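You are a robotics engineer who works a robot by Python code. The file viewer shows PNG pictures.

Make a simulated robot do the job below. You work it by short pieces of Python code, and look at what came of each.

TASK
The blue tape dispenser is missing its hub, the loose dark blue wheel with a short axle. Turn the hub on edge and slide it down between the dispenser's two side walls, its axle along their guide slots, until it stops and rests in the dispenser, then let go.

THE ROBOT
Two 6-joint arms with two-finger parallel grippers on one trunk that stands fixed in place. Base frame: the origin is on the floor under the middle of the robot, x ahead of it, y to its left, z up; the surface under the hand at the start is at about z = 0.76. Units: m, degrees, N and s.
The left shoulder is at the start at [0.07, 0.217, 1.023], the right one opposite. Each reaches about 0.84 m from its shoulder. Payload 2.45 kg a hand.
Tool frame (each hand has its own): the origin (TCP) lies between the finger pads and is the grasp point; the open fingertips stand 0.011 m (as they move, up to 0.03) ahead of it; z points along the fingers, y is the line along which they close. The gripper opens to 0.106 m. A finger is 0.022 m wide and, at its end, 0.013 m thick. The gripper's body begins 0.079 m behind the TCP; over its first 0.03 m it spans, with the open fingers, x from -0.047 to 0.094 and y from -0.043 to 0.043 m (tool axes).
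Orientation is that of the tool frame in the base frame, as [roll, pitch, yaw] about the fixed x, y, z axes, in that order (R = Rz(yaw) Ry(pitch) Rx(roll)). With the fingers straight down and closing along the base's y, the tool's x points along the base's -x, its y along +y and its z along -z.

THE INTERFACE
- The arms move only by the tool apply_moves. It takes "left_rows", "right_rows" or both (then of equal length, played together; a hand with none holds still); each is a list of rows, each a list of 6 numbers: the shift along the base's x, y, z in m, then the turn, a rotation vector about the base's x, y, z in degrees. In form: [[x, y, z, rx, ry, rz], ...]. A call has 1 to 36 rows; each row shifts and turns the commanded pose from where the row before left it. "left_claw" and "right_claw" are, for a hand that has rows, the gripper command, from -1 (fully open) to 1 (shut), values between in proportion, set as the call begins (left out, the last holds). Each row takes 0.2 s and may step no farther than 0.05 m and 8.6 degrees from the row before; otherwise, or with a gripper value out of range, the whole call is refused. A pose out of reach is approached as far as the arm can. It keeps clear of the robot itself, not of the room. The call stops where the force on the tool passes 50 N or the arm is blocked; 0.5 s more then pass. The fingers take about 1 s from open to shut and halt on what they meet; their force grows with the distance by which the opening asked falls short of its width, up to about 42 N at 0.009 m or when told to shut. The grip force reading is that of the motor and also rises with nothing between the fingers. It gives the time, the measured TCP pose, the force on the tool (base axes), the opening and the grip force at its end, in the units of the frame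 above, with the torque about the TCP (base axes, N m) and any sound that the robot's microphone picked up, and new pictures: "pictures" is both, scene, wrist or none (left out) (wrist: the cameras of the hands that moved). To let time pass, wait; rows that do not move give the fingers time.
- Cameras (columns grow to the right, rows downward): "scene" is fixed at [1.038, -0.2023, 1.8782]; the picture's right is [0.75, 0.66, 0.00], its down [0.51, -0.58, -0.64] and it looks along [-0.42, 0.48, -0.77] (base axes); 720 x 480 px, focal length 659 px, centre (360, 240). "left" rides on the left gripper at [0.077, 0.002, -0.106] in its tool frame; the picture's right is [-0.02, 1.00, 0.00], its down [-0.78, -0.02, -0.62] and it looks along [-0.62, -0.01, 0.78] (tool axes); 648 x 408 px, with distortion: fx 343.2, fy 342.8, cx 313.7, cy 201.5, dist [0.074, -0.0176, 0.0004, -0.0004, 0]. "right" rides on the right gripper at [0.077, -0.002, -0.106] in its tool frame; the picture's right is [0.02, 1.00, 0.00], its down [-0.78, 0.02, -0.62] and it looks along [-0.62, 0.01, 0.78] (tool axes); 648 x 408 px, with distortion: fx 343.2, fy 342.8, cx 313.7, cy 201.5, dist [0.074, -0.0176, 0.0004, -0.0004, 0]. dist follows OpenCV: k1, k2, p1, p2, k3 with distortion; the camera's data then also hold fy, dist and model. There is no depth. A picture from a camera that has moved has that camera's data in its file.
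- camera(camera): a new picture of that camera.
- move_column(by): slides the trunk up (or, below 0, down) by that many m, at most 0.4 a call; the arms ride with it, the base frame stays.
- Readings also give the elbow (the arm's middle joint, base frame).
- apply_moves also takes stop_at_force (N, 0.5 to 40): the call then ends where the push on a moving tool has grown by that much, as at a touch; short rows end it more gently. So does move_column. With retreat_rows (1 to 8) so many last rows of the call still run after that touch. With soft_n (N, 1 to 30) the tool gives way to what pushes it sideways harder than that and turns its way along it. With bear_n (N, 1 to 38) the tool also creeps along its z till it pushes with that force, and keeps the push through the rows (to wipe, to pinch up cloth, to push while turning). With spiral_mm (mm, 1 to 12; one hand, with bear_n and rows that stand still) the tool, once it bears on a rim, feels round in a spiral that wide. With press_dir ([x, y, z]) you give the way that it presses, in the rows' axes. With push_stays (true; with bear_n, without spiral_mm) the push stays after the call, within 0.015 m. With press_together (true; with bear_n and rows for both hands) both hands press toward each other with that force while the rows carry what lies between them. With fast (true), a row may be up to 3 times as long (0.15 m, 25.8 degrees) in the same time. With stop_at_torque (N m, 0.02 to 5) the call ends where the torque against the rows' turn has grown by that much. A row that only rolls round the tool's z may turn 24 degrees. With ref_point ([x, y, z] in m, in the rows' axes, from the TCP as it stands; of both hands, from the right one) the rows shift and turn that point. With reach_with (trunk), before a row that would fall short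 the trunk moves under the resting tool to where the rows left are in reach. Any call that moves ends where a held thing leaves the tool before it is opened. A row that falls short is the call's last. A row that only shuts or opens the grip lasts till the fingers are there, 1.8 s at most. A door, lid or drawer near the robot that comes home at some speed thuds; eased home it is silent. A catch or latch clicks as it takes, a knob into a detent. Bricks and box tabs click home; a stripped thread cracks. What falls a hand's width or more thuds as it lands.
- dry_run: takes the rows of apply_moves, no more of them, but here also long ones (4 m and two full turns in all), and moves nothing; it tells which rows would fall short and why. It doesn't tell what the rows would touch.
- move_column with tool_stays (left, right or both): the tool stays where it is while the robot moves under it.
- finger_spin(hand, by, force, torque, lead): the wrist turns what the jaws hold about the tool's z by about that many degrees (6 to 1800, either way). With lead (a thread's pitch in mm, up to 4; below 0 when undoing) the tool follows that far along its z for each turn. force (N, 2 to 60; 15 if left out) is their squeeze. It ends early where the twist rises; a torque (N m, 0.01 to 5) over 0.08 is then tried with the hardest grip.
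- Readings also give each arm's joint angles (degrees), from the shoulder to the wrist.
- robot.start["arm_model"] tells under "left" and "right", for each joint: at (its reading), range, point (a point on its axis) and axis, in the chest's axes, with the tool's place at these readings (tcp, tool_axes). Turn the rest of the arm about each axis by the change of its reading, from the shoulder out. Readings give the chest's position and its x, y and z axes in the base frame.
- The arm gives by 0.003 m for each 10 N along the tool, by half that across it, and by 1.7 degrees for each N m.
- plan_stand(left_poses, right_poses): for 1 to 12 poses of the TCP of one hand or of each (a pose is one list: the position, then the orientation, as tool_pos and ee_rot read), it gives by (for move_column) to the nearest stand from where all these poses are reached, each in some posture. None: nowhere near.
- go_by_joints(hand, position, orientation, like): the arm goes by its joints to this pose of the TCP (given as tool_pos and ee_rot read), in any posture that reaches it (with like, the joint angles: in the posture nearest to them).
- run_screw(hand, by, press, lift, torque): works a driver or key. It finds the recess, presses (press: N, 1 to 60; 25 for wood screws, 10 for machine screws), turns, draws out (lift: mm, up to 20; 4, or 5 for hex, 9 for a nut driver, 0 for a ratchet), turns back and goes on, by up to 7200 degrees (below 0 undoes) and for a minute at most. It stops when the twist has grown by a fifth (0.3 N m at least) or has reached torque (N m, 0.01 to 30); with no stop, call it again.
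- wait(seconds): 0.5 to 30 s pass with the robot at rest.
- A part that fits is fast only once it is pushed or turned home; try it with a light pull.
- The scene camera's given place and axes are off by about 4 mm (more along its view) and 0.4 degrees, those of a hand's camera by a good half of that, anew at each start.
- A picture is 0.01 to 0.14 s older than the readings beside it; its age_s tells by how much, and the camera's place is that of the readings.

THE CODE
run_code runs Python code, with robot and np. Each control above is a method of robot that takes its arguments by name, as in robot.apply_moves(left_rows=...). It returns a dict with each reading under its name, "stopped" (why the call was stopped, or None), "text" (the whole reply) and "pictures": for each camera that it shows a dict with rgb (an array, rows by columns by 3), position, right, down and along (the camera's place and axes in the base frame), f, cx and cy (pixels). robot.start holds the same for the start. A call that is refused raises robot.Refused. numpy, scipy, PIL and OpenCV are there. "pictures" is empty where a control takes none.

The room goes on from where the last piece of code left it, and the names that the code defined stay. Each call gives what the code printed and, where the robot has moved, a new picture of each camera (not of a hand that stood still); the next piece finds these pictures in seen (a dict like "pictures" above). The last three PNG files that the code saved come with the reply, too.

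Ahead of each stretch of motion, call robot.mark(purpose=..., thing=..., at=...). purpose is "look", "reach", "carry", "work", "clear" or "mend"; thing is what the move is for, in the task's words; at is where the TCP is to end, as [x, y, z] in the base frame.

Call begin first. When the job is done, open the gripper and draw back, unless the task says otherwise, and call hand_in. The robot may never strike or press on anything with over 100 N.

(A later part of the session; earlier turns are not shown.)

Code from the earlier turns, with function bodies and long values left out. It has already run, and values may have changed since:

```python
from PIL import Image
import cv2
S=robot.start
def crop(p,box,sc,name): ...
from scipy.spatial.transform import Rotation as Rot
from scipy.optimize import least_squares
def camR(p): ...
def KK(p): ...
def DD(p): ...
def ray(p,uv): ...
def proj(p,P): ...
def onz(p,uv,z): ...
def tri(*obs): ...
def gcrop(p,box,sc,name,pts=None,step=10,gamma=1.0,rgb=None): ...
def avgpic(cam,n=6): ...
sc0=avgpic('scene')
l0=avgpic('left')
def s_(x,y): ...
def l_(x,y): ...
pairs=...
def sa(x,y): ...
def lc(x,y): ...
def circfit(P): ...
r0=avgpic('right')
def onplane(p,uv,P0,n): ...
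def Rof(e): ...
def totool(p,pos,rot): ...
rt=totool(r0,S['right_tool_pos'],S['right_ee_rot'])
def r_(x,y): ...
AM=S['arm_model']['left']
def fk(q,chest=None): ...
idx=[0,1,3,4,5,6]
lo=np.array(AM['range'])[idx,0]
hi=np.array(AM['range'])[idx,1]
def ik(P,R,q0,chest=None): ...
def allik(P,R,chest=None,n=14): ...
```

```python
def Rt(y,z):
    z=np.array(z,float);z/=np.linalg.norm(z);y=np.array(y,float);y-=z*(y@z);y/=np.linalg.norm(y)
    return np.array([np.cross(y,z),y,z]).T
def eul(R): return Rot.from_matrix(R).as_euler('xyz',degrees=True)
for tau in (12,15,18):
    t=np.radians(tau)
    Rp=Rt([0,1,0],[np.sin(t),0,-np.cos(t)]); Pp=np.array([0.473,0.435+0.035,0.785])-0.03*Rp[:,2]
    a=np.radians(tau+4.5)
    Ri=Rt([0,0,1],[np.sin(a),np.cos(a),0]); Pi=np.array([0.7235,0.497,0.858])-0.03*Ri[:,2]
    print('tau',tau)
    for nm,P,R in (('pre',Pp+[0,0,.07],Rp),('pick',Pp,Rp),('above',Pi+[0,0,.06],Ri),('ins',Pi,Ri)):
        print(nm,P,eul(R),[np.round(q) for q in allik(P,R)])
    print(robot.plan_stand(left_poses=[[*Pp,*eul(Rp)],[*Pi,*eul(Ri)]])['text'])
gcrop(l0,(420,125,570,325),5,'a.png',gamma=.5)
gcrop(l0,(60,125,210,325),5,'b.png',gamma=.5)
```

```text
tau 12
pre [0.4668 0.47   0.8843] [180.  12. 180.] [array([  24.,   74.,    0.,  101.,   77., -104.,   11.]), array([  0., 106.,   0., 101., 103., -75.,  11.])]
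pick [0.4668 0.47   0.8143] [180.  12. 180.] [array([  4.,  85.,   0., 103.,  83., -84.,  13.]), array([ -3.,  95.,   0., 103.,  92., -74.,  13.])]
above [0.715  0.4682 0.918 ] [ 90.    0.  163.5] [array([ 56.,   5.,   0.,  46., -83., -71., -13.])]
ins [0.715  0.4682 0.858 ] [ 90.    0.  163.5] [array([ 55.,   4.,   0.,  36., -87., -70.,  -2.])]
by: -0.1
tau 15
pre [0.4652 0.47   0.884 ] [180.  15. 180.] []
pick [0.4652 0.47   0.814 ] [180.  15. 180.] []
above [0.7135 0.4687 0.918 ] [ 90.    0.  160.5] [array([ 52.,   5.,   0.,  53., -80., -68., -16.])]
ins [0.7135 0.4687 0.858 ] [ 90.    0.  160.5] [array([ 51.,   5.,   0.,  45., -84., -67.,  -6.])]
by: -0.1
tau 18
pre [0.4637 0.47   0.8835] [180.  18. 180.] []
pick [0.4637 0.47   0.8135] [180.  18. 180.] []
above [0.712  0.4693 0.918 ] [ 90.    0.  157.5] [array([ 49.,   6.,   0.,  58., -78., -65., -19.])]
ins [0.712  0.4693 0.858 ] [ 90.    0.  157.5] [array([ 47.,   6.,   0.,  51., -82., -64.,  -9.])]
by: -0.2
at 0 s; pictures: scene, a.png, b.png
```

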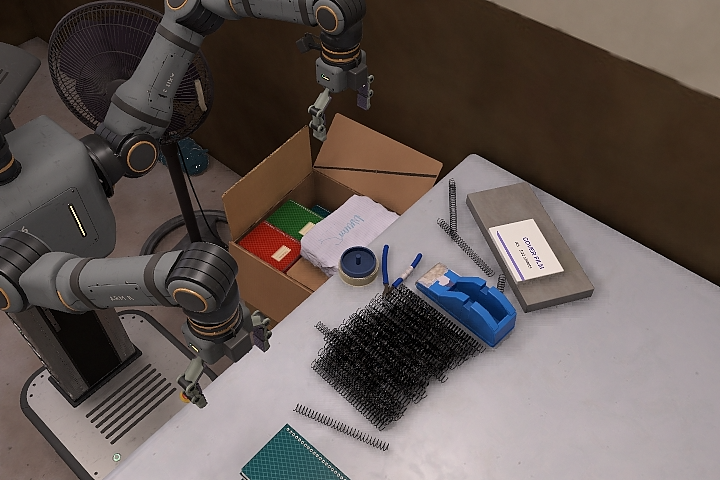

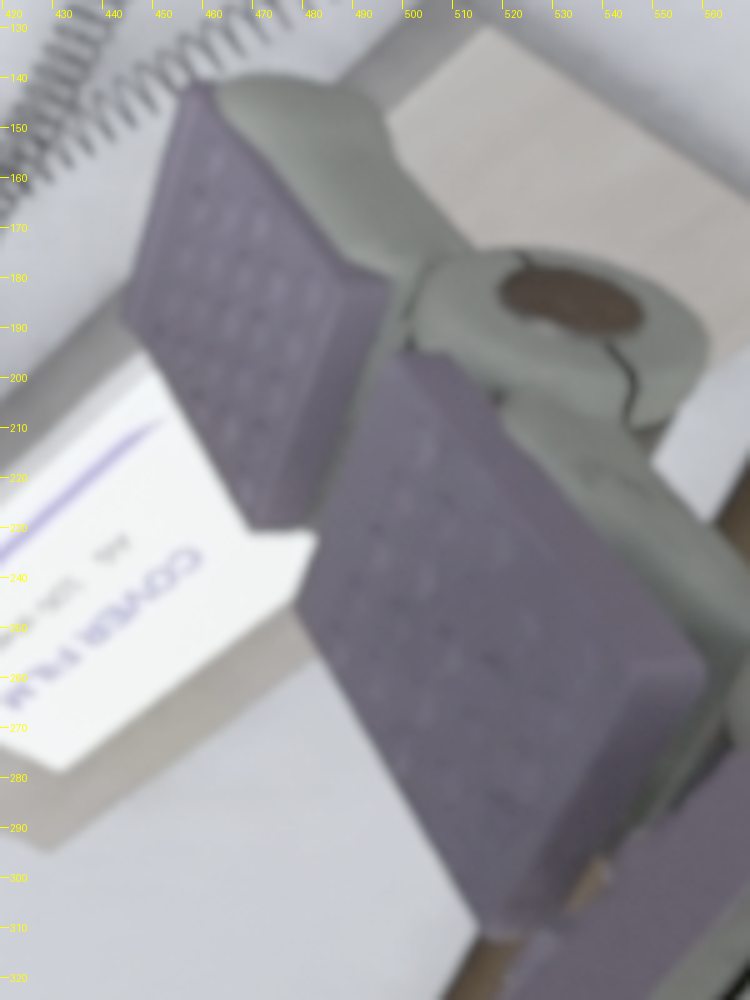

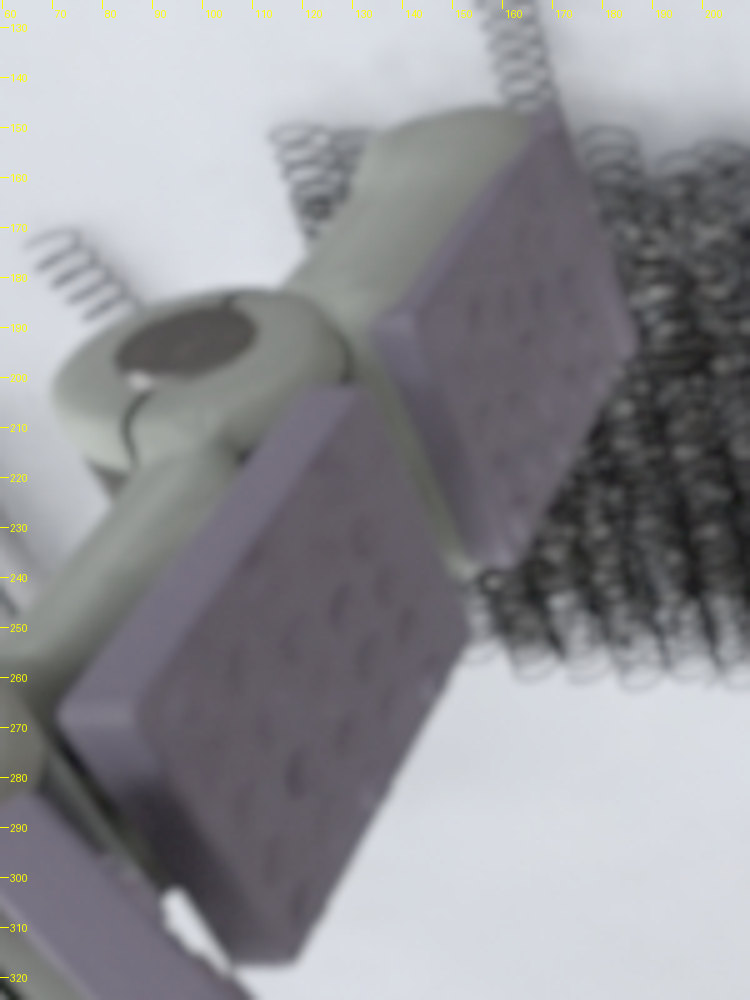

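```python
lt=totool(l0,S['left_tool_pos'],S['left_ee_rot'])
print({k:lt[k] for k in('position','right','down','along')})
print('padR',[onplane(lt,(420+x/5-.5,125+y/5-.5),[0,0.053,0],[0,1,0]) for x,y in [(185,85),(122,318),(250,530),(342,282)]])
print('padL',[onplane(lt,(60+x/5-.5,125+y/5-.5),[0,-0.053,0],[0,1,0]) for x,y in [(560,112),(640,345),(515,565),(412,318)]])
q0=np.array(AM['at'])
hubc=np.array([0.473,0.435,0.785])
for tau in (13,):
  for psi in (15,25,35,45,60):
    t=np.radians(tau);s=np.radians(psi)
    rad=np.array([-np.sin(s),np.cos(s),0])
    Rp=Rt(rad,[np.sin(t)*np.cos(s),np.sin(t)*np.sin(s),-np.cos(t)]); Pp=hubc+.035*rad-0.03*Rp[:,2]
    print('psi',psi)
    for nm,P,R in (('pre',Pp+[0,0,.06],Rp),('pick',Pp,Rp)):
        sol=allik(P,R,n=8); print(nm,P,eul(R),[np.round(q) for q in sol])
    qp,_=ik(Pp+[0,0,.06],Rp,[30,60,0,100,60,-100,0])
    print(np.array([np.r_[fk(q0+(qp-q0)*u)[0],fk(q0+(qp-q0)*u)[1][:,2],fk(q0+(qp-q0)*u)[2][3]] for u in np.linspace(0,1,6)]))
    a=np.radians(tau+4.5)
    Ri=Rt([0,0,1],[np.sin(a),np.cos(a),0]); Pi=np.array([0.7235,0.497,0.858])-0.03*Ri[:,2]
    print(robot.plan_stand(left_poses=[[*Pp,*eul(Rp)]])['text'],robot.plan_stand(left_poses=[[*Pi,*eul(Ri)]])['text'])
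gcrop(sc0,(300,275,500,440),5,'a.png',gamma=.5)
gcrop(l0,(100,130,310,290),5,'b.png',gamma=.5)
```

```text
{'position': array([ 0.077 ,  0.0007, -0.1063]), 'right': array([-0.0205,  0.9997,  0.0025]), 'down': array([-0.7863, -0.0144, -0.6177]), 'along': array([-0.6176, -0.0146,  0.7864])}
padR [array([0.0126, 0.053 , 0.0111]), array([-0.0091,  0.053 ,  0.0111]), array([-0.0069,  0.053 , -0.0171]), array([ 0.0143,  0.053 , -0.0174])]
padL [array([ 0.0151, -0.053 ,  0.0062]), array([-0.007 , -0.053 ,  0.0071]), array([-0.0052, -0.053 , -0.0203]), array([ 0.0158, -0.053 , -0.0205])]
psi 15
pre [0.4574 0.4671 0.8742] [-180.   13. -165.] []
pick [0.4574 0.4671 0.8142] [-180.   13. -165.] []
[[ 0.3849  0.4861  1.0996  0.0022 -0.0004 -1.      0.0774  0.431   1.23  ]
 [ 0.3916  0.5043  1.046  -0.0048  0.0185 -0.9998  0.0786  0.4597  1.1953]
 [ 0.4023  0.5111  0.9944  0.0106  0.0382 -0.9992  0.0814  0.4827  1.1567]
 [ 0.4172  0.5067  0.9471  0.0516  0.0546 -0.9972  0.0859  0.4996  1.1153]
 [ 0.4362  0.4917  0.9063  0.1193  0.063  -0.9909  0.0919  0.5098  1.072 ]
 [ 0.4584  0.4669  0.8744  0.212   0.0592 -0.9755  0.0994  0.5133  1.0279]]
by: -0.1 by: -0.1
psi 25
pre [0.4521 0.4639 0.8742] [ 180.   13. -155.] []
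pick [0.4521 0.4639 0.8142] [ 180.   13. -155.] []
[[ 0.3849  0.4861  1.0996  0.0022 -0.0004 -1.      0.0774  0.431   1.23  ]
 [ 0.39    0.5038  1.0449 -0.0143  0.0252 -0.9996  0.0786  0.4597  1.1953]
 [ 0.3993  0.5101  0.9927 -0.0054  0.0526 -0.9986  0.0814  0.4827  1.1567]
 [ 0.4132  0.505   0.9454  0.0328  0.0773 -0.9965  0.0858  0.4996  1.1153]
 [ 0.4315  0.4892  0.9052  0.1014  0.0935 -0.9905  0.0919  0.5098  1.072 ]
 [ 0.4531  0.4636  0.8744  0.1984  0.0963 -0.9754  0.0994  0.5133  1.028 ]]
by: -0.1 by: -0.1
psi 35
pre [0.4474 0.4598 0.8742] [ 180.   13. -145.] [array([ 11.,  90.,   0., 110.,  83., -92.,  54.])]
pick [0.4474 0.4598 0.8142] [ 180.   13. -145.] []
[[ 0.3849  0.4861  1.0996  0.0022 -0.0004 -1.      0.0774  0.431   1.23  ]
 [ 0.3884  0.5032  1.0437 -0.0239  0.0308 -0.9993  0.0786  0.4597  1.1953]
 [ 0.3963  0.5087  0.991  -0.0214  0.0651 -0.9977  0.0814  0.4827  1.1567]
 [ 0.4091  0.5029  0.9437  0.0138  0.0971 -0.9952  0.0858  0.4996  1.1153]
 [ 0.4265  0.4863  0.904   0.0831  0.1205 -0.9892  0.0919  0.5098  1.072 ]
 [ 0.4474  0.4598  0.8742  0.1842  0.1291 -0.9744  0.0994  0.5133  1.028 ]]
by: -0.1 by: -0.1
psi 45
pre [0.4435 0.455  0.8742] [-180.   13. -135.] [array([  18.,   77.,    0.,  111.,   72., -106.,   63.]), array([  3., 103.,   0., 111.,  91., -83.,  66.])]
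pick [0.4435 0.455  0.8142] [-180.   13. -135.] [array([  1.,  90.,   0., 112.,  78., -86.,  67.])]
[[ 0.3849  0.4861  1.0996  0.0022 -0.0004 -1.      0.0774  0.431   1.23  ]
 [ 0.3788  0.5086  1.0393 -0.0482  0.0216 -0.9986  0.0756  0.467   1.1845]
 [ 0.3822  0.5154  0.983  -0.0619  0.0558 -0.9965  0.0788  0.4933  1.1333]
 [ 0.3953  0.5077  0.9344 -0.0321  0.0962 -0.9949  0.0873  0.5089  1.0787]
 [ 0.4167  0.4869  0.8971  0.0431  0.1336 -0.9901  0.1009  0.5132  1.0233]
 [ 0.4435  0.455   0.8742  0.1591  0.1591 -0.9744  0.1191  0.5059  0.9694]]
by: 0.0 by: -0.1
psi 60
pre [0.4393 0.4467 0.8742] [-180.   13. -120.] [array([ -3., 114.,   0., 112.,  98., -76.,  83.])]
pick [0.4393 0.4467 0.8142] [-180.   13. -120.] [array([  11.,   71.,    0.,  113.,   63., -106.,   79.]), array([-10., 109.,   0., 113.,  90., -72.,  87.])]
[[ 0.3849  0.4861  1.0996  0.0022 -0.0004 -1.      0.0774  0.431   1.23  ]
 [ 0.3727  0.5113  1.0355 -0.0696  0.0188 -0.9974  0.0746  0.471   1.1782]
 [ 0.3733  0.5181  0.9765 -0.0981  0.057  -0.9936  0.0791  0.4985  1.1195]
 [ 0.3864  0.5082  0.9272 -0.0745  0.1067 -0.9915  0.0912  0.512   1.0575]
 [ 0.4095  0.4837  0.8918  0.0021  0.1554 -0.9879  0.1106  0.5109  0.9961]
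 [ 0.4378  0.4474  0.8736  0.124   0.1906 -0.9738  0.136   0.4952  0.9388]]
by: 0.0 by: -0.1
at 0 s; pictures: scene, a.png, b.png
```

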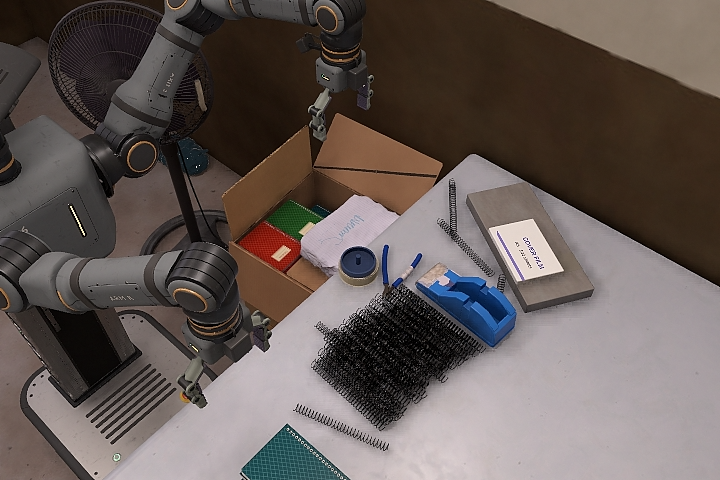

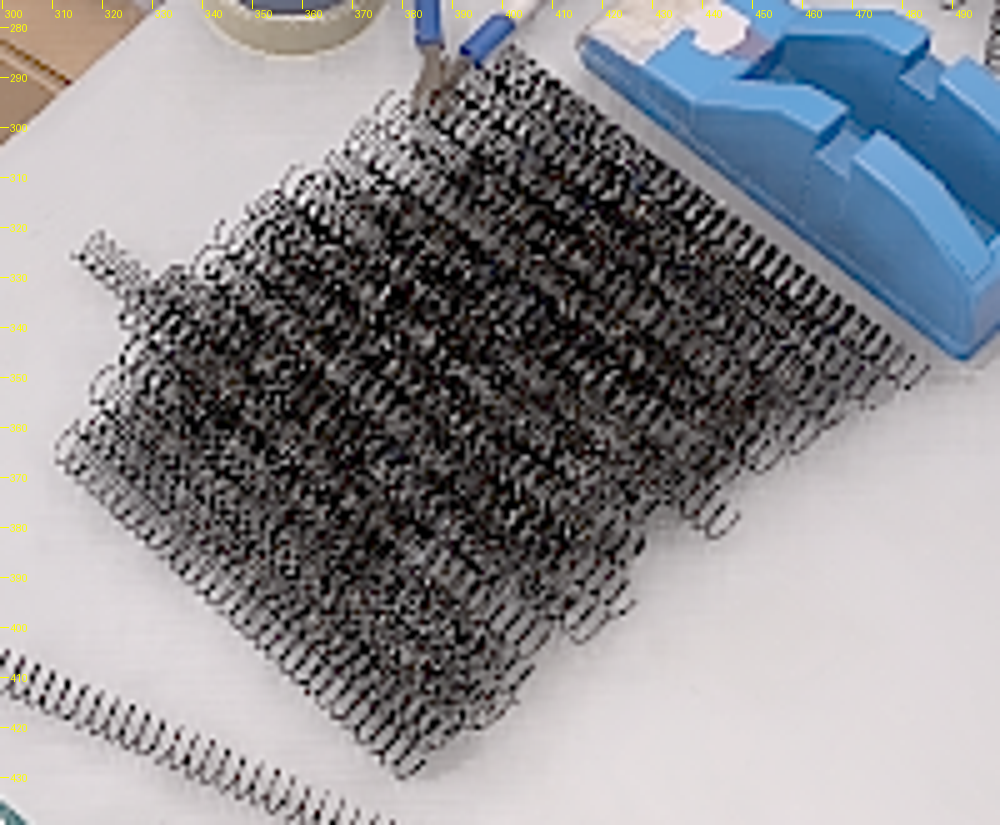

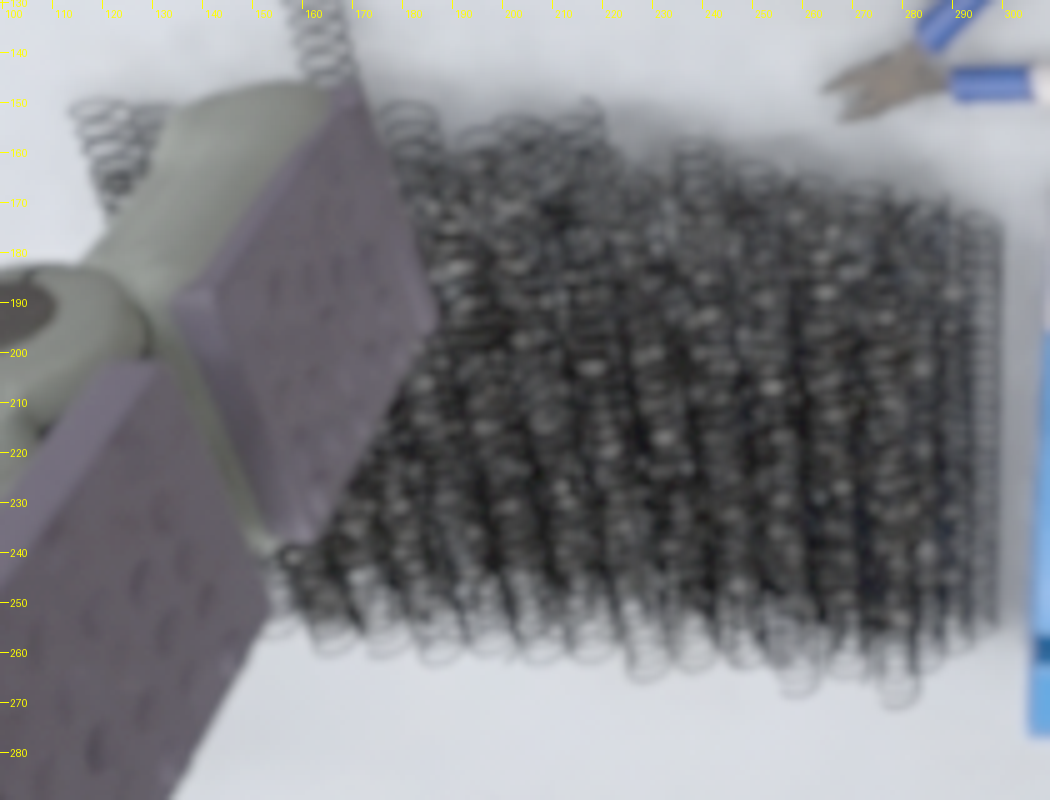

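```python
gcrop(r0,(430,0,648,200),5,'a.png',gamma=.6)
def ortho(p,z,xr,yr,res=0.0005):
    xs=np.arange(xr[0],xr[1],res);ys=np.arange(yr[0],yr[1],res)
    X,Y=np.meshgrid(xs,ys,indexing='ij')
    uv=proj(p,np.c_[X.ravel(),Y.ravel(),np.full(X.size,z)]).astype(np.float32)
    return cv2.remap(p['rgb'],uv[:,0].reshape(X.shape),uv[:,1].reshape(X.shape),cv2.INTER_CUBIC)
rows=[]
for z in (0.785,0.795,0.805,0.815):
    rows.append(np.hstack([ortho(p,z,(0.69,0.81),(0.2,0.47),0.0006) for p in (l0,r0,sc0)]))
Image.fromarray((255*(np.vstack(rows)/255.)**.6).astype(np.uint8)).save('b.png')
gcrop(sc0,(20,220,290,420),4,'c.png',gamma=.6,step=20)
```

```text
at 0 s; pictures: a.png, b.png, c.png
```

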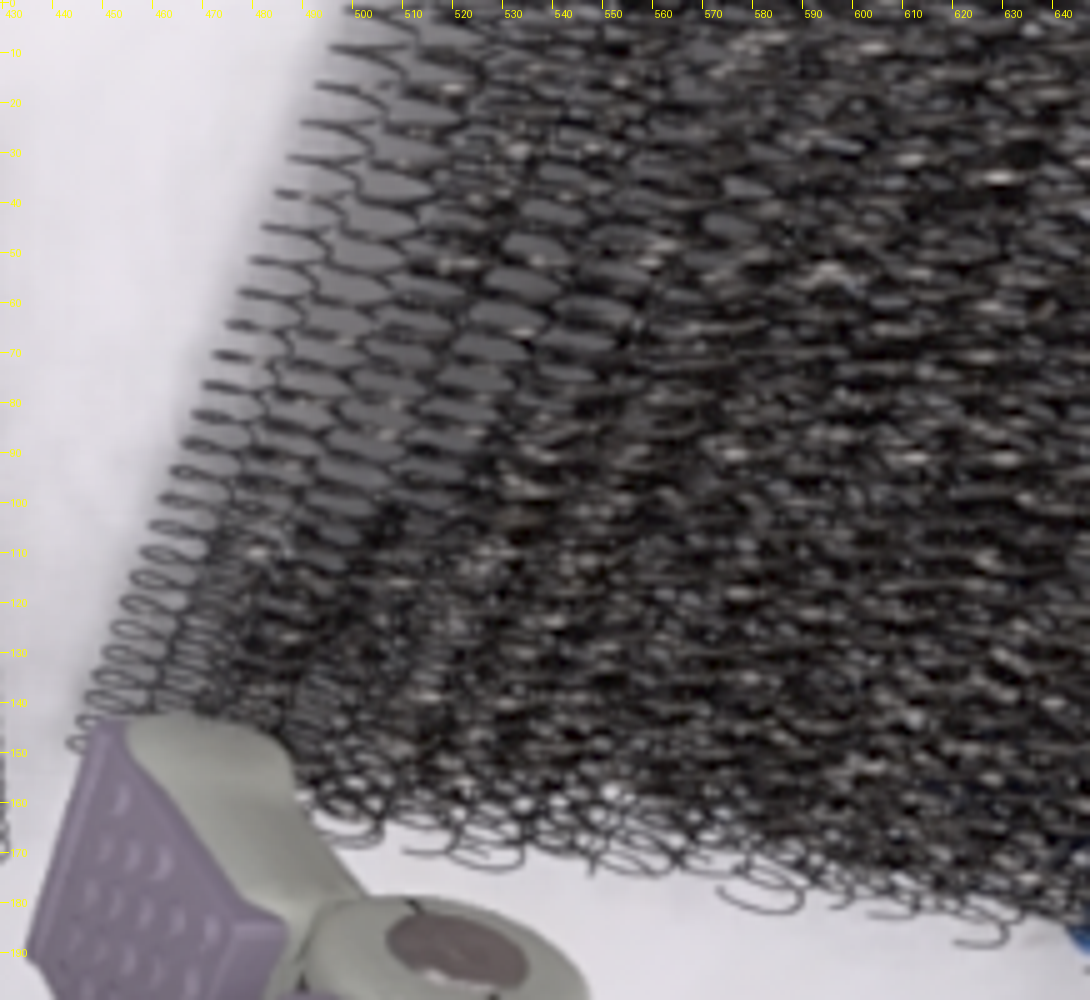

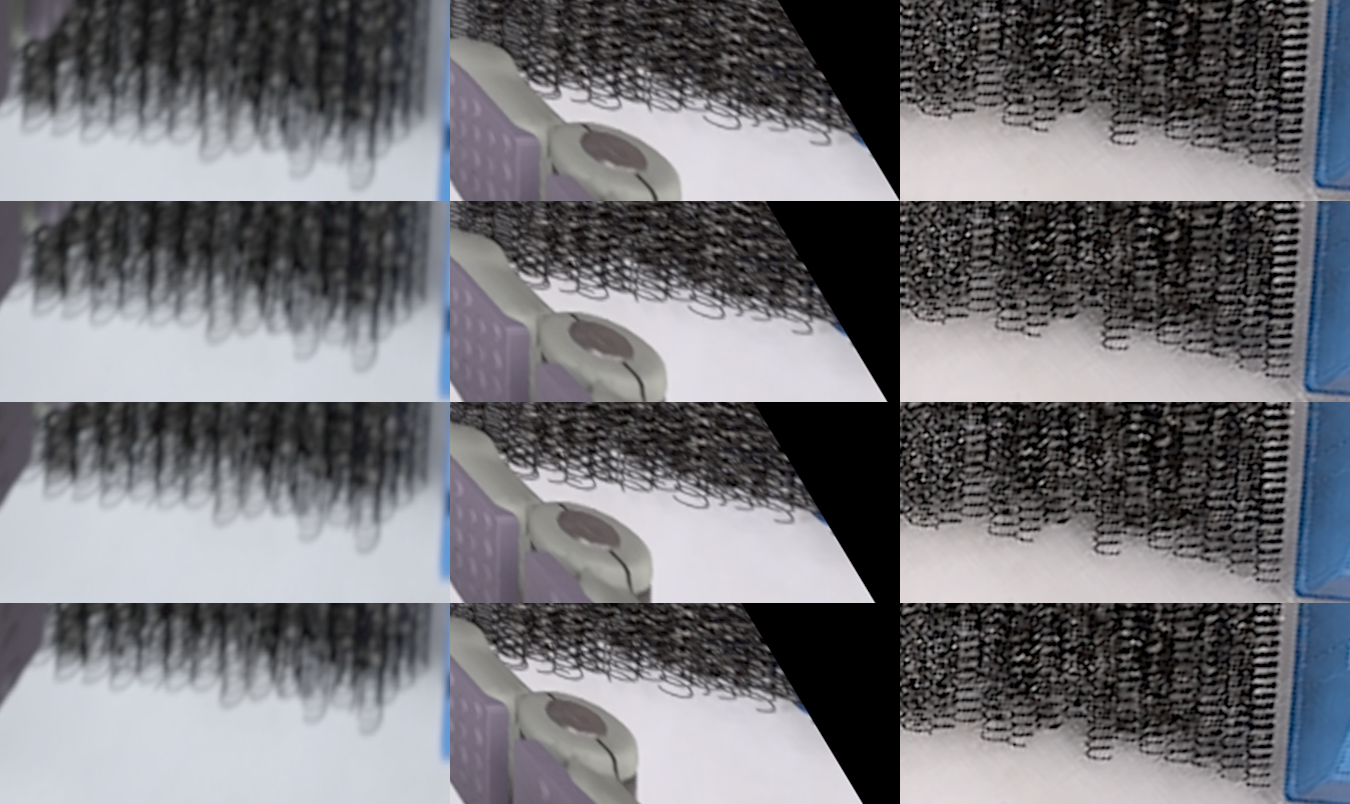

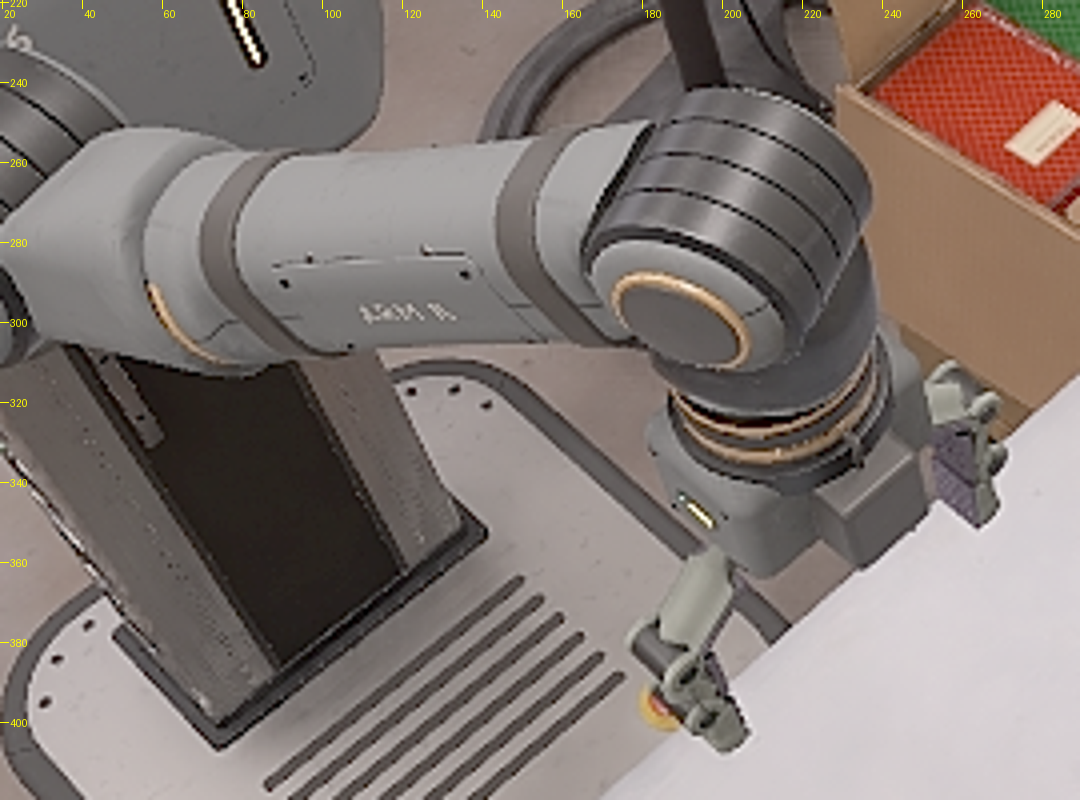

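```python
for a,b in [((229,265.5),(585,181.5)),((258.5,268.5),(626,188.5)),((258.5,268.5),(585,181.5)),((279,270.5),(626,188.5)),((238.5,262.5),(609,183)),((187,262),(529,173.5)),((166,260.5),(502,169))]:
    print(a,b,tri((l0,a),(r0,b)))
# wrist size
W=np.array([0.5905,0.022,1.262]);d=(W-sc0['position'])@sc0['along'];print(d, d/659.4*1000,'mm/px')
```

```text
(229, 265.5) (585, 181.5) (array([0.7452, 0.3392, 0.8181]), [array([-0.2, -0.9]), array([0.4, 1.3])])
(258.5, 268.5) (626, 188.5) (array([0.7532, 0.3873, 0.819 ]), [array([-0.2, -0.8]), array([0.4, 1.2])])
(258.5, 268.5) (585, 181.5) (array([0.7774, 0.3777, 0.7862]), [array([-1.5, -5.9]), array([3.1, 8. ])])
(279, 270.5) (626, 188.5) (array([0.7752, 0.4166, 0.7978]), [array([-0.9, -4.1]), array([2.3, 5.7])])
(238.5, 262.5) (609, 183) (array([0.7389, 0.3575, 0.8228]), [array([0.3, 1.5]), array([-0.7, -2.1])])
(187, 262) (529, 173.5) (array([0.7344, 0.2729, 0.8187]), [array([-0.2, -0.7]), array([0.3, 1.1])])
(166, 260.5) (502, 169) (array([0.7286, 0.241 , 0.8195]), [array([-0.2, -0.9]), array([0.3, 1.3])])
0.7701937200000001 1.1680220200181985 mm/px
at 0 s; pictures: none, as the robot has not moved
```

```python
sl=totool(sc0,S['left_tool_pos'],S['left_ee_rot']); sr=totool(sc0,S['right_tool_pos'],S['right_ee_rot'])
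def gl(x,y): return (285+x/8-.5,20+y/8-.5)
def gr(x,y): return (165+x/8-.5,300+y/8-.5)
for nm,a,b in [('led',(298,443),(203,356)),('ledend',(352,472),(264,410)),('screw',(260,365),(150,265)),('screw',(268,492),(188,372)),('screw',(387,558),(292,393)),
  ('box1',(565,428),(528,388)),('box2',(657,372),(668,268)),('padtip -x',(655,720),(797,415)),('padtip +x',(578,683),(712,355))]:
    print(nm,tri((sl,gl(*a)),(sr,gr(*b))))
print(proj(sl,[[-0.011,0.053,0.011],[0.011,0.053,0.011]]),gl(655,720),gl(578,683))
print(proj(sr,[[-0.011,0.053,0.011],[0.011,0.053,0.011]]),gr(797,415),gr(712,355))
gcrop(r0,(220,0,450,270),4,'a.png')
gcrop(l0,(0,150,110,340),5,'b.png',gamma=.7)
gcrop(sc0,(230,390,400,480),7,'c.png',gamma=.7)
```

```text
led (array([ 0.0039, -0.0432, -0.1092]), [array([-0.3, -0.1]), array([0.3, 0.2])])
ledend (array([-0.0113, -0.0432, -0.1093]), [array([-0.4, -0.2]), array([0.5, 0.2])])
screw (array([ 0.0153, -0.0415, -0.1222]), [array([-0.1, -0.1]), array([0.2, 0.1])])
screw (array([ 0.0148, -0.0421, -0.0907]), [array([-0.2, -0.1]), array([0.3, 0.1])])
screw (array([ 0.0017, -0.0277, -0.0754]), [array([-3.4, -1.8]), array([4.6, 2.1])])
box1 (array([-0.0476, -0.0174, -0.1236]), [array([-0.5, -0.2]), array([0.6, 0.3])])
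box2 (array([-0.0464,  0.0126, -0.1208]), [array([-0.6, -0.3]), array([0.7, 0.3])])
padtip -x (array([-0.0131,  0.0517,  0.0125]), [array([-0.4, -0.2]), array([0.6, 0.2])])
padtip +x (array([0.0084, 0.0498, 0.0121]), [array([-0.1, -0. ]), array([0.1, 0.1])])
[[365.5335 107.8871]
 [356.7465 102.9812]] (366.375, 109.5) (356.75, 104.875)
[[264.2232 349.6899]
 [253.9599 341.1275]] (264.125, 351.375) (253.5, 343.875)
at 0 s; pictures: a.png, b.png, c.png
```

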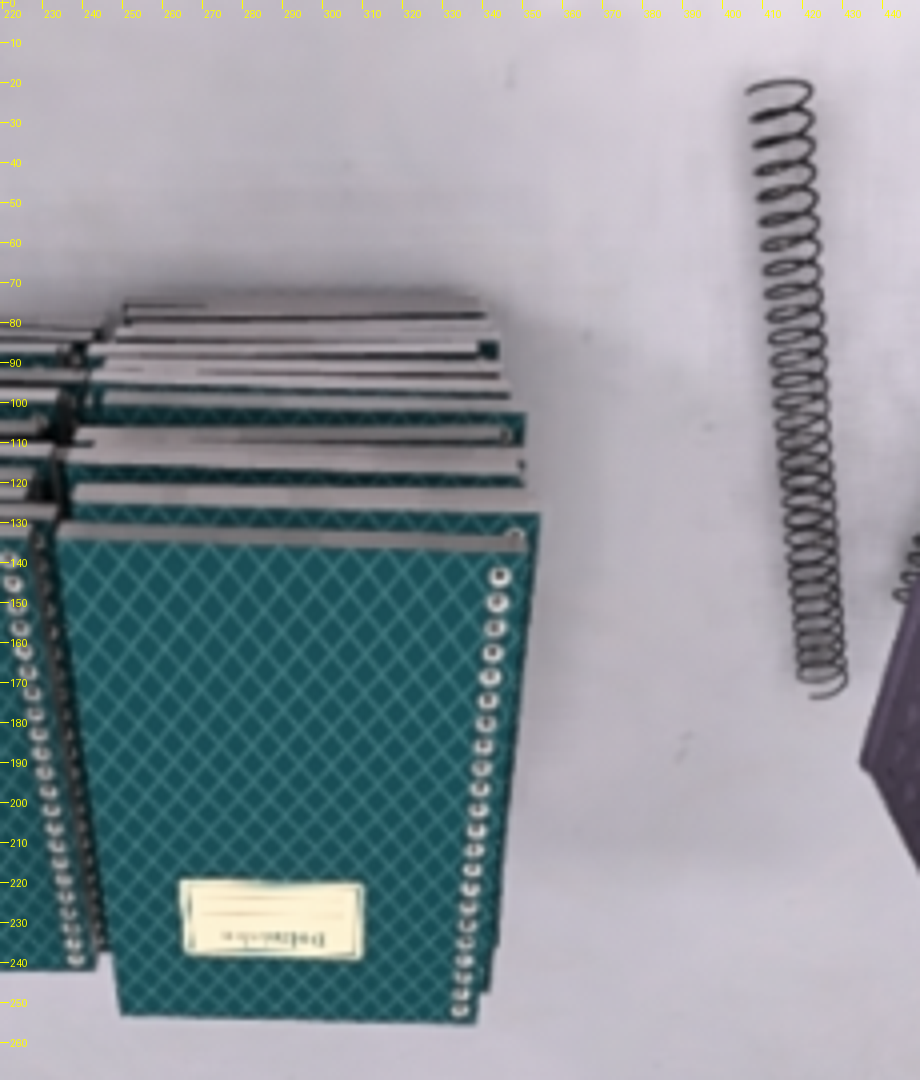

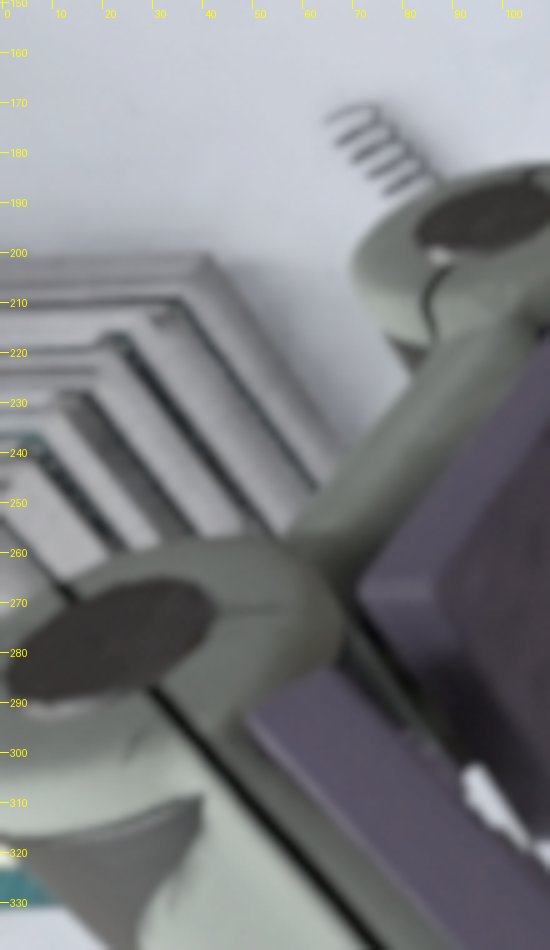

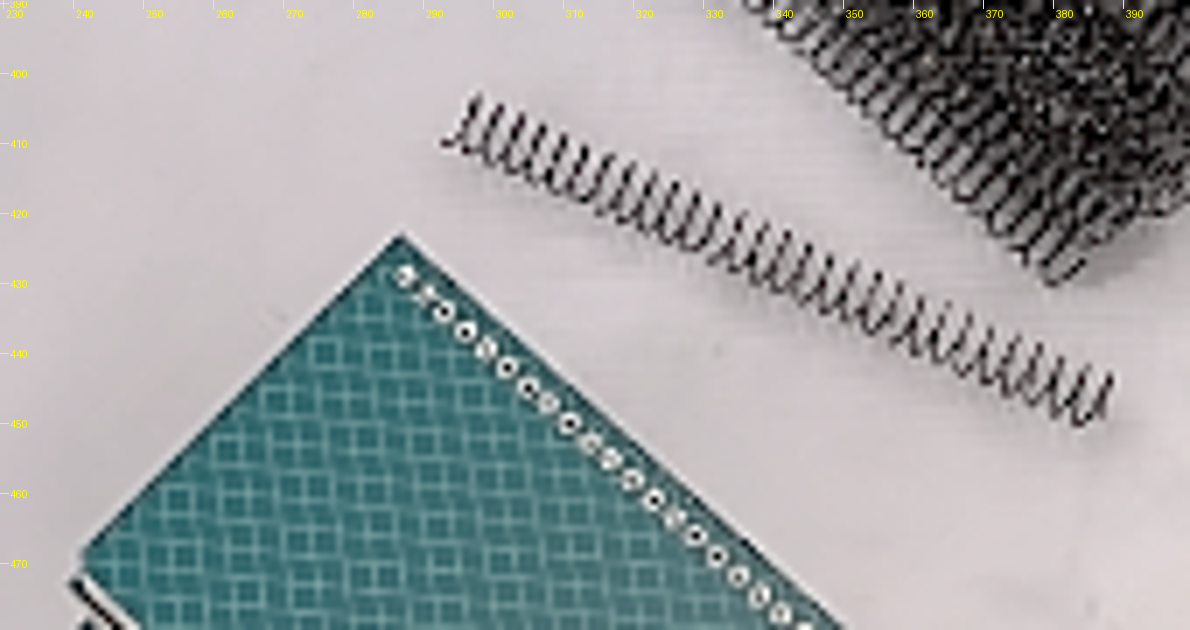

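```python
def rv(R1,R0): return Rot.from_matrix(R1@R0.T).as_rotvec(degrees=True)
def longrows(poses):
    return [[float(v) for v in np.r_[poses[i+1][0]-poses[i][0],rv(poses[i+1][1],poses[i][1])]] for i in range(len(poses)-1)]
P0=np.array(S['left_tool_pos']);R0=Rof(S['left_ee_rot'])
def pickpose(tau,psi,c=hubc,r=.035,tip=.03):
    t=np.radians(tau);s=np.radians(psi)
    rad=np.array([-np.sin(s),np.cos(s),0])
    Rp=Rt(rad,[np.sin(t)*np.cos(s),np.sin(t)*np.sin(s),-np.cos(t)]); return c+r*rad-tip*Rp[:,2],Rp
def inspose(tau,phi,tilt,c=np.array([0.724,0.503,0.8227]),yaw=-4.5):
    t=np.radians(tau)
    Rl=Rt([0,0,1],[np.sin(t),np.cos(t),0]);Pl=np.array([0,-.006,.035])-.03*Rl[:,2]
    M=(Rot.from_euler('z',yaw,degrees=True)*Rot.from_euler('x',-tilt,degrees=True)*Rot.from_euler('y',phi,degrees=True)).as_matrix()
    return c+[0,0,.026*np.sin(np.radians(tilt))]+M@Pl,M@Rl
Pi,Ri=inspose(14,7,3)
qi,e=ik(Pi,Ri,[51,5,0,45,-84,-67,-6]);print(Pi,eul(Ri),qi,e);print(fk(qi)[2])
print(robot.plan_stand(left_poses=[[*Pi,*eul(Ri)]])['text'])
for psi in (0,55):
    Pp,Rp=pickpose(14,psi)
    r=robot.dry_run(left_rows=longrows([(P0,R0),(Pp+[0,0,.06],Rp),(Pp,Rp),(Pp+[0,0,.05],Rp),(Pi+[0,0,.07],Ri),(Pi,Ri)]))
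    print(psi,r['text'])
```

```text
[0.7185 0.4701 0.8615] [ 94.6273  -6.0517 161.0717] [ 53.8713   5.0876   0.      42.547  -79.4239 -68.5839 -14.9215] 3.106175647765965e-16
[[0.0702 0.1467 1.0225]
 [0.0703 0.2157 1.0225]
 [0.1422 0.2236 0.9701]
 [0.3272 0.2421 0.8717]
 [0.4327 0.2506 0.854 ]
 [0.6501 0.2649 0.8789]
 [0.6674 0.3169 0.8745]]
by: -0.1
0 left hand would fall short: row 1, 2, 3, 4, 5 (row 1: the arm can't take that pose from this posture; short by 0.024 m and 1.0 degrees; another posture of the arm reaches the last pose; with reach_with the robot looks for a place from which the rows are in reach)
55 left hand would fall short: row 4, 5 (row 4: joint 2 at its end (1 is at the shoulder); short by 0.232 m and 85.0 degrees; another posture of the arm reaches the last pose; with reach_with the robot looks for a place from which the rows are in reach)
at 0 s; pictures: scene
```

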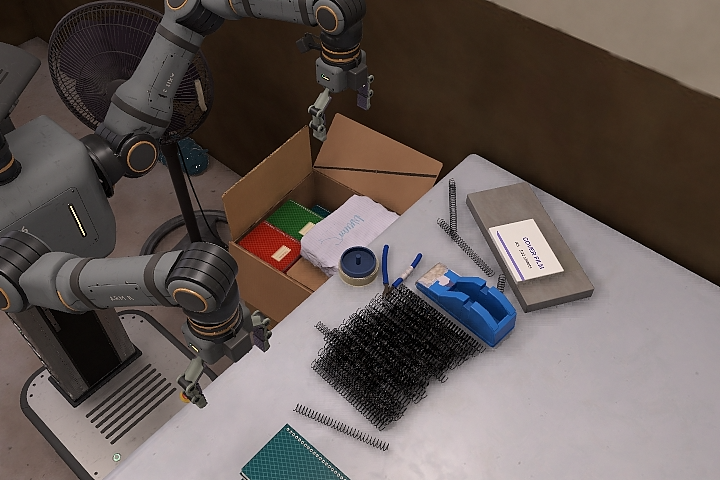

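```python
for psi in (55,65,80):
    Pp,Rp=pickpose(14,psi)
    qa,e=ik(Pp+[0,0,.09],Rp,[-3,114,0,112,98,-76,83]); qg,eg=ik(Pp,Rp,qa)
    qb,e2=ik(Pi+[0,0,.08],Ri,qi)
    print(psi,np.round(qg),eg,np.round(qa),e,np.round(qb),e2)
    print(np.array([np.r_[fk(qa+(qb-qa)*u)[0],fk(qa+(qb-qa)*u)[1][:,2],fk(qa+(qb-qa)*u)[2][3],fk(qa+(qb-qa)*u)[2][5]] for u in np.linspace(0,1,11)]).round(3))
```

```text
55 [ -7. 103.   0. 114.  85. -76.  82.] 2.9694118944199165e-13 [  1. 114.   0. 111. 100. -79.  77.] 2.8277329612944676e-14 [ 57.   5.   0.  51. -75. -71. -27.] 1.6059461356268495e-15
[[ 0.44   0.449  0.904  0.139  0.198 -0.97   0.098  0.487  1.146  0.41   0.406  1.115]
 [ 0.484  0.517  0.925  0.34   0.301 -0.891  0.092  0.505  1.095  0.41   0.451  1.119]
 [ 0.512  0.582  0.939  0.461  0.418 -0.783  0.096  0.513  1.042  0.412  0.492  1.109]
 [ 0.529  0.639  0.941  0.501  0.538 -0.677  0.112  0.51   0.991  0.42   0.523  1.088]
 [ 0.541  0.681  0.93   0.48   0.648 -0.591  0.136  0.497  0.945  0.436  0.541  1.058]
 [ 0.554  0.703  0.91   0.42   0.739 -0.526  0.169  0.473  0.907  0.462  0.542  1.024]
 [ 0.573  0.701  0.889  0.349  0.81  -0.472  0.206  0.44   0.879  0.497  0.525  0.991]
 [ 0.601  0.675  0.875  0.289  0.864 -0.413  0.244  0.399  0.863  0.539  0.488  0.965]
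 [ 0.638  0.628  0.876  0.258  0.906 -0.334  0.281  0.352  0.86   0.582  0.431  0.949]
 [ 0.679  0.559  0.898  0.266  0.937 -0.226  0.312  0.299  0.868  0.621  0.356  0.947]
 [ 0.718  0.47   0.941  0.315  0.946 -0.08   0.335  0.244  0.887  0.65   0.265  0.959]]
65 [-13. 113.   0. 114.  92. -70.  93.] 1.7301436954047413e-16 [ -3. 121.   0. 111. 104. -76.  87.] 7.636678056236341e-13 [ 57.   5.   0.  51. -75. -71. -27.] 1.6059461356268495e-15
[[ 0.438  0.443  0.904  0.102  0.219 -0.97   0.107  0.471  1.174  0.416  0.396  1.115]
 [ 0.482  0.514  0.929  0.316  0.318 -0.894  0.094  0.497  1.122  0.414  0.445  1.123]
 [ 0.51   0.583  0.947  0.449  0.432 -0.782  0.093  0.511  1.067  0.412  0.49   1.117]
 [ 0.524  0.645  0.951  0.498  0.551 -0.67   0.104  0.513  1.011  0.416  0.525  1.096]
 [ 0.534  0.691  0.939  0.48   0.66  -0.579  0.127  0.503  0.96   0.429  0.548  1.065]
 [ 0.545  0.715  0.917  0.42   0.75  -0.511  0.158  0.481  0.916  0.454  0.552  1.028]
 [ 0.564  0.714  0.893  0.348  0.818 -0.459  0.196  0.449  0.884  0.489  0.537  0.992]
 [ 0.594  0.688  0.875  0.286  0.869 -0.404  0.237  0.407  0.865  0.532  0.499  0.963]
 [ 0.633  0.637  0.874  0.254  0.909 -0.33   0.277  0.358  0.859  0.577  0.44   0.946]
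 [ 0.677  0.564  0.896  0.264  0.938 -0.225  0.311  0.302  0.867  0.619  0.361  0.945]
 [ 0.718  0.47   0.941  0.315  0.946 -0.08   0.335  0.244  0.887  0.65   0.265  0.959]]
80 [-18. 124.   0. 112. 100. -64. 108.] 2.6696618859438567e-16 [ -7. 130.   0. 110. 111. -72. 101.] 7.982059628305624e-15 [ 57.   5.   0.  51. -75. -71. -27.] 1.6059461356268495e-15
[[ 0.437  0.434  0.904  0.042  0.238 -0.97   0.124  0.445  1.207  0.428  0.382  1.115]
 [ 0.48   0.509  0.934  0.27   0.333 -0.903  0.102  0.481  1.158  0.422  0.437  1.13 ]
 [ 0.506  0.584  0.956  0.419  0.444 -0.792  0.093  0.504  1.101  0.415  0.488  1.128]
 [ 0.517  0.652  0.962  0.48   0.561 -0.674  0.097  0.513  1.04   0.413  0.53   1.108]
 [ 0.523  0.704  0.95   0.469  0.669 -0.576  0.115  0.509  0.982  0.421  0.558  1.075]
 [ 0.532  0.732  0.924  0.411  0.758 -0.506  0.145  0.491  0.931  0.442  0.567  1.034]
 [ 0.551  0.733  0.895  0.339  0.825 -0.453  0.184  0.46   0.892  0.477  0.554  0.993]
 [ 0.582  0.705  0.873  0.277  0.873 -0.401  0.228  0.417  0.868  0.522  0.516  0.96 ]
 [ 0.625  0.651  0.87   0.247  0.911 -0.331  0.271  0.365  0.859  0.571  0.453  0.941]
 [ 0.673  0.572  0.891  0.259  0.939 -0.227  0.308  0.307  0.866  0.617  0.368  0.941]
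 [ 0.718  0.47   0.941  0.315  0.946 -0.08   0.335  0.244  0.887  0.65   0.265  0.959]]
at 0 s; pictures: none, as the robot has not moved
```

```python
off=P0-fk(q0)[0]; ch0=np.array(S['chest position'])+off
for dz in (0,0.04,0.06,0.08):
    ch=ch0+[0,0,dz]
    q,e=ik(Pi,Ri,qi,ch); pts=fk(q,ch)[2]
    print('trunk',dz,'ins',np.round(q),round(e,4),'forearm',pts[4],pts[5])
    for psi in (40,45,50,55,60):
        Pp,Rp=pickpose(14,psi)
        o=[]
        for h in (0,.04,.06):
            q,e=ik(Pp+[0,0,h],Rp,[20,65,0,112,63,-106,70],ch); o.append((int(q[1]),int(q[5]),round(float(e),4)))
        print('  ',psi,o)
```

```text
trunk 0 ins [ 53.   5.   0.  45. -79. -69. -16.] 0.0 forearm [0.4332 0.2521 0.8492] [0.6501 0.2649 0.8789]
   40 [(89, -85, 0.0053), (89, -91, 0.0034), (89, -93, 0.0013)]
   45 [(89, -86, 0.0032), (89, -91, 0.0013), (83, -100, 0.0)]
   50 [(89, -87, 0.0008), (82, -99, 0.0), (76, -107, 0.0)]
   55 [(79, -97, 0.0), (75, -107, 0.0), (71, -113, 0.0)]
   60 [(72, -104, 0.0), (70, -113, 0.0), (70, -114, 0.0024)]
trunk 0.04 ins [ 53.   5.   0.  37. -82. -68.  -8.] 0.0 forearm [0.4312 0.2511 0.877 ] [0.6501 0.2649 0.8789]
   40 [(89, -78, 0.0041), (89, -85, 0.0053), (89, -88, 0.0047)]
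   45 [(89, -79, 0.002), (89, -86, 0.0032), (89, -89, 0.0027)]
   50 [(85, -85, 0.0), (89, -87, 0.0008), (89, -89, 0.0003)]
   55 [(76, -94, 0.0), (79, -97, 0.0), (77, -101, 0.0)]
   60 [(70, -99, 0.0), (72, -104, 0.0), (71, -108, 0.0)]
trunk 0.06 ins [ 54.   4.   0.  32. -84. -68.  -4.] 0.0 forearm [0.4318 0.2505 0.8942] [0.6501 0.2649 0.8789]
   40 [(89, -75, 0.0023), (89, -82, 0.005), (89, -85, 0.0053)]
   45 [(89, -76, 0.0002), (89, -83, 0.003), (89, -86, 0.0032)]
   50 [(78, -87, 0.0), (89, -84, 0.0006), (89, -87, 0.0008)]
   55 [(73, -93, 0.0), (78, -95, 0.0), (79, -97, 0.0)]
   60 [(68, -98, 0.0), (72, -101, 0.0), (72, -104, 0.0)]
trunk 0.08 ins [ 57.   4.   0.  23. -87. -67.   3.] 0.0 forearm [0.4347 0.2498 0.9171] [0.6501 0.2649 0.8789]
   40 [(86, -75, 0.0), (89, -78, 0.0041), (89, -82, 0.005)]
   45 [(78, -83, 0.0), (89, -79, 0.002), (89, -83, 0.003)]
   50 [(73, -88, 0.0), (85, -85, 0.0), (89, -84, 0.0006)]
   55 [(69, -93, 0.0), (76, -94, 0.0), (78, -95, 0.0)]
   60 [(65, -97, 0.0), (70, -99, 0.0), (72, -101, 0.0)]
at 0 s; pictures: none, as the robot has not moved
```

```python
Pp,Rp=pickpose(14,60)
Ppre=Pp+[0,0,.07]
qpre,e=ik(Ppre,Rp,[20,65,0,112,63,-106,70],ch0+[0,0,.05]);print(qpre,e)
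robot.mark(purpose="reach",thing="hub",at=[float(v) for v in Pp])
r=robot.move_column(by=0.05);print(r['text'])
r=robot.go_by_joints(hand='left',position=[float(v) for v in Ppre],orientation=[float(v) for v in eul(Rp)],like=[float(v) for v in qpre]);print(r['text'])
```

```text
[  14.0666   71.9425    0.      114.5552   64.7026 -108.4006   80.0205] 2.1718315742448322e-13
clock: 1.3
left_tool_pos: [0.3884, 0.4905, 1.1468]
left_ee_rot: [-179.9, 0.0, 179.9]
left_force: [-0.4, 0.7, 0.5]
left_wrist_torque: [-0.01, 0.02, 0.02]
left_opening: 0.1062
left_finger_force: 0.1
left_joint angles: [6.1, 133.7, 0.0, 81.5, 132.8, -101.9, -6.4]
left_elbow: [0.0754, 0.4308, 1.2774]
right_tool_pos: [0.5944, 0.0257, 1.0922]
right_ee_rot: [-179.9, -0.1, -180.0]
right_force: [1.2, -0.2, 0.5]
right_wrist_torque: [-0.01, -0.01, -0.02]
right_opening: 0.1057
right_finger_force: 0.1
right_joint angles: [112.1, -22.7, 0.0, 4.3, 9.2, -114.6, 25.1]
right_elbow: [0.3124, -0.1015, 1.204]
trunk travel left (down, up): [-0.545, 0.395]
chest position: [0.004, 0.002, 1.0724]
chest axes: [[1.0, 0.0, -0.003], [0.0, 1.0, -0.002], [0.003, 0.002, 1.0]]
clock: 4.6
left_tool_pos: [0.4389, 0.4463, 0.8846]
left_ee_rot: [179.9, 14.2, -120.2]
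left_force: [-0.6, -0.1, -1.0]
left_wrist_torque: [0.02, 0.02, 0.04]
left_opening: 0.1062
left_finger_force: 0.0
left_joint angles: [14.4, 71.6, 0.0, 114.5, 64.1, -108.7, 79.5]
left_elbow: [0.1211, 0.4988, 0.9888]
right_tool_pos: [0.5952, 0.026, 1.0935]
right_ee_rot: [-179.9, 0.0, -180.0]
right_force: [0.6, -0.4, 0.2]
right_wrist_torque: [-0.02, -0.01, 0.01]
right_opening: 0.1057
right_finger_force: 0.2
right_joint angles: [111.8, -22.7, 0.0, 5.1, 9.1, -115.0, 25.2]
right_elbow: [0.3138, -0.1009, 1.2029]
trunk travel left (down, up): [-0.545, 0.395]
chest position: [0.0041, 0.0018, 1.0722]
chest axes: [[1.0, 0.0, -0.0031], [0.0, 1.0, -0.0019], [0.0031, 0.0019, 1.0]]
at 5 s; pictures: scene, right, left
```

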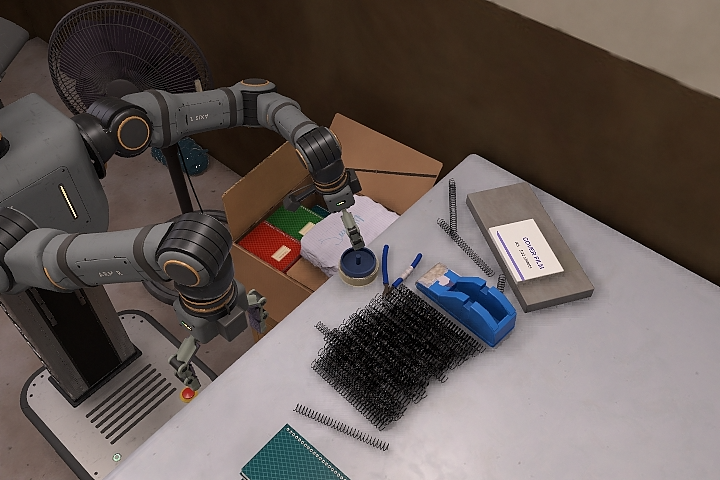

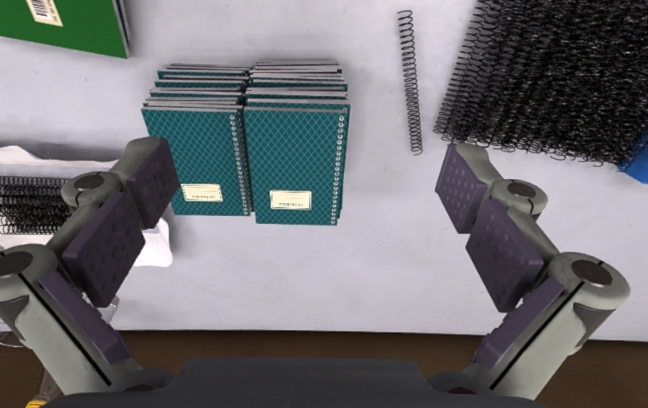

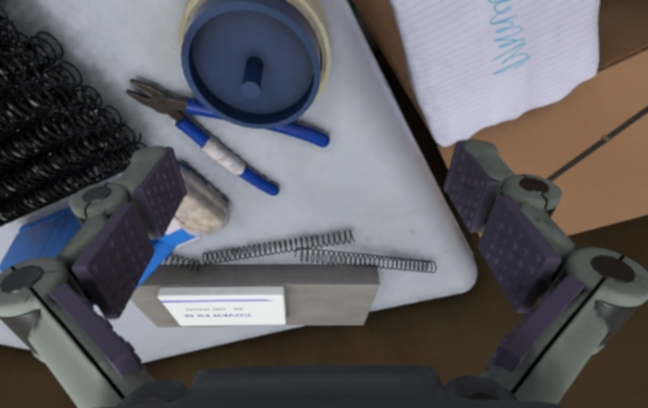

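```python
r1=r
l1=avgpic('left'); sc1=avgpic('scene'); rr1=avgpic('right')
print({k:v for k,v in l1.items() if k!='rgb'})
lt1=totool(l1,r1['left_tool_pos'],r1['left_ee_rot']);print({k:lt1[k] for k in('position','right','down','along')})
gcrop(l1,(170,0,340,150),7,'a.png',gamma=.6)
gcrop(l1,(110,60,450,340),3,'b.png',gamma=.8,step=20)
gcrop(l0,(260,60,600,300),4,'c.png',gamma=.8,step=20)
```

```text
{'position': array([0.3873, 0.359 , 0.9679]), 'right': array([-0.8539,  0.5204,  0.0071]), 'down': array([0.322 , 0.5173, 0.7929]), 'along': array([ 0.4089,  0.6794, -0.6093]), 'f': 343.2, 'cx': 313.7, 'cy': 201.5, 'fy': 342.8, 'dist': array([ 0.074 , -0.0176,  0.0004, -0.0004,  0.    ]), 'model': 'radial', 'age_s': 0.031}
{'position': array([ 0.0779,  0.0009, -0.1056]), 'right': array([-0.0214,  0.9998, -0.0002]), 'down': array([-0.785 , -0.017 , -0.6193]), 'along': array([-0.6192, -0.013 ,  0.7852])}
at 5 s; pictures: a.png, b.png, c.png
```

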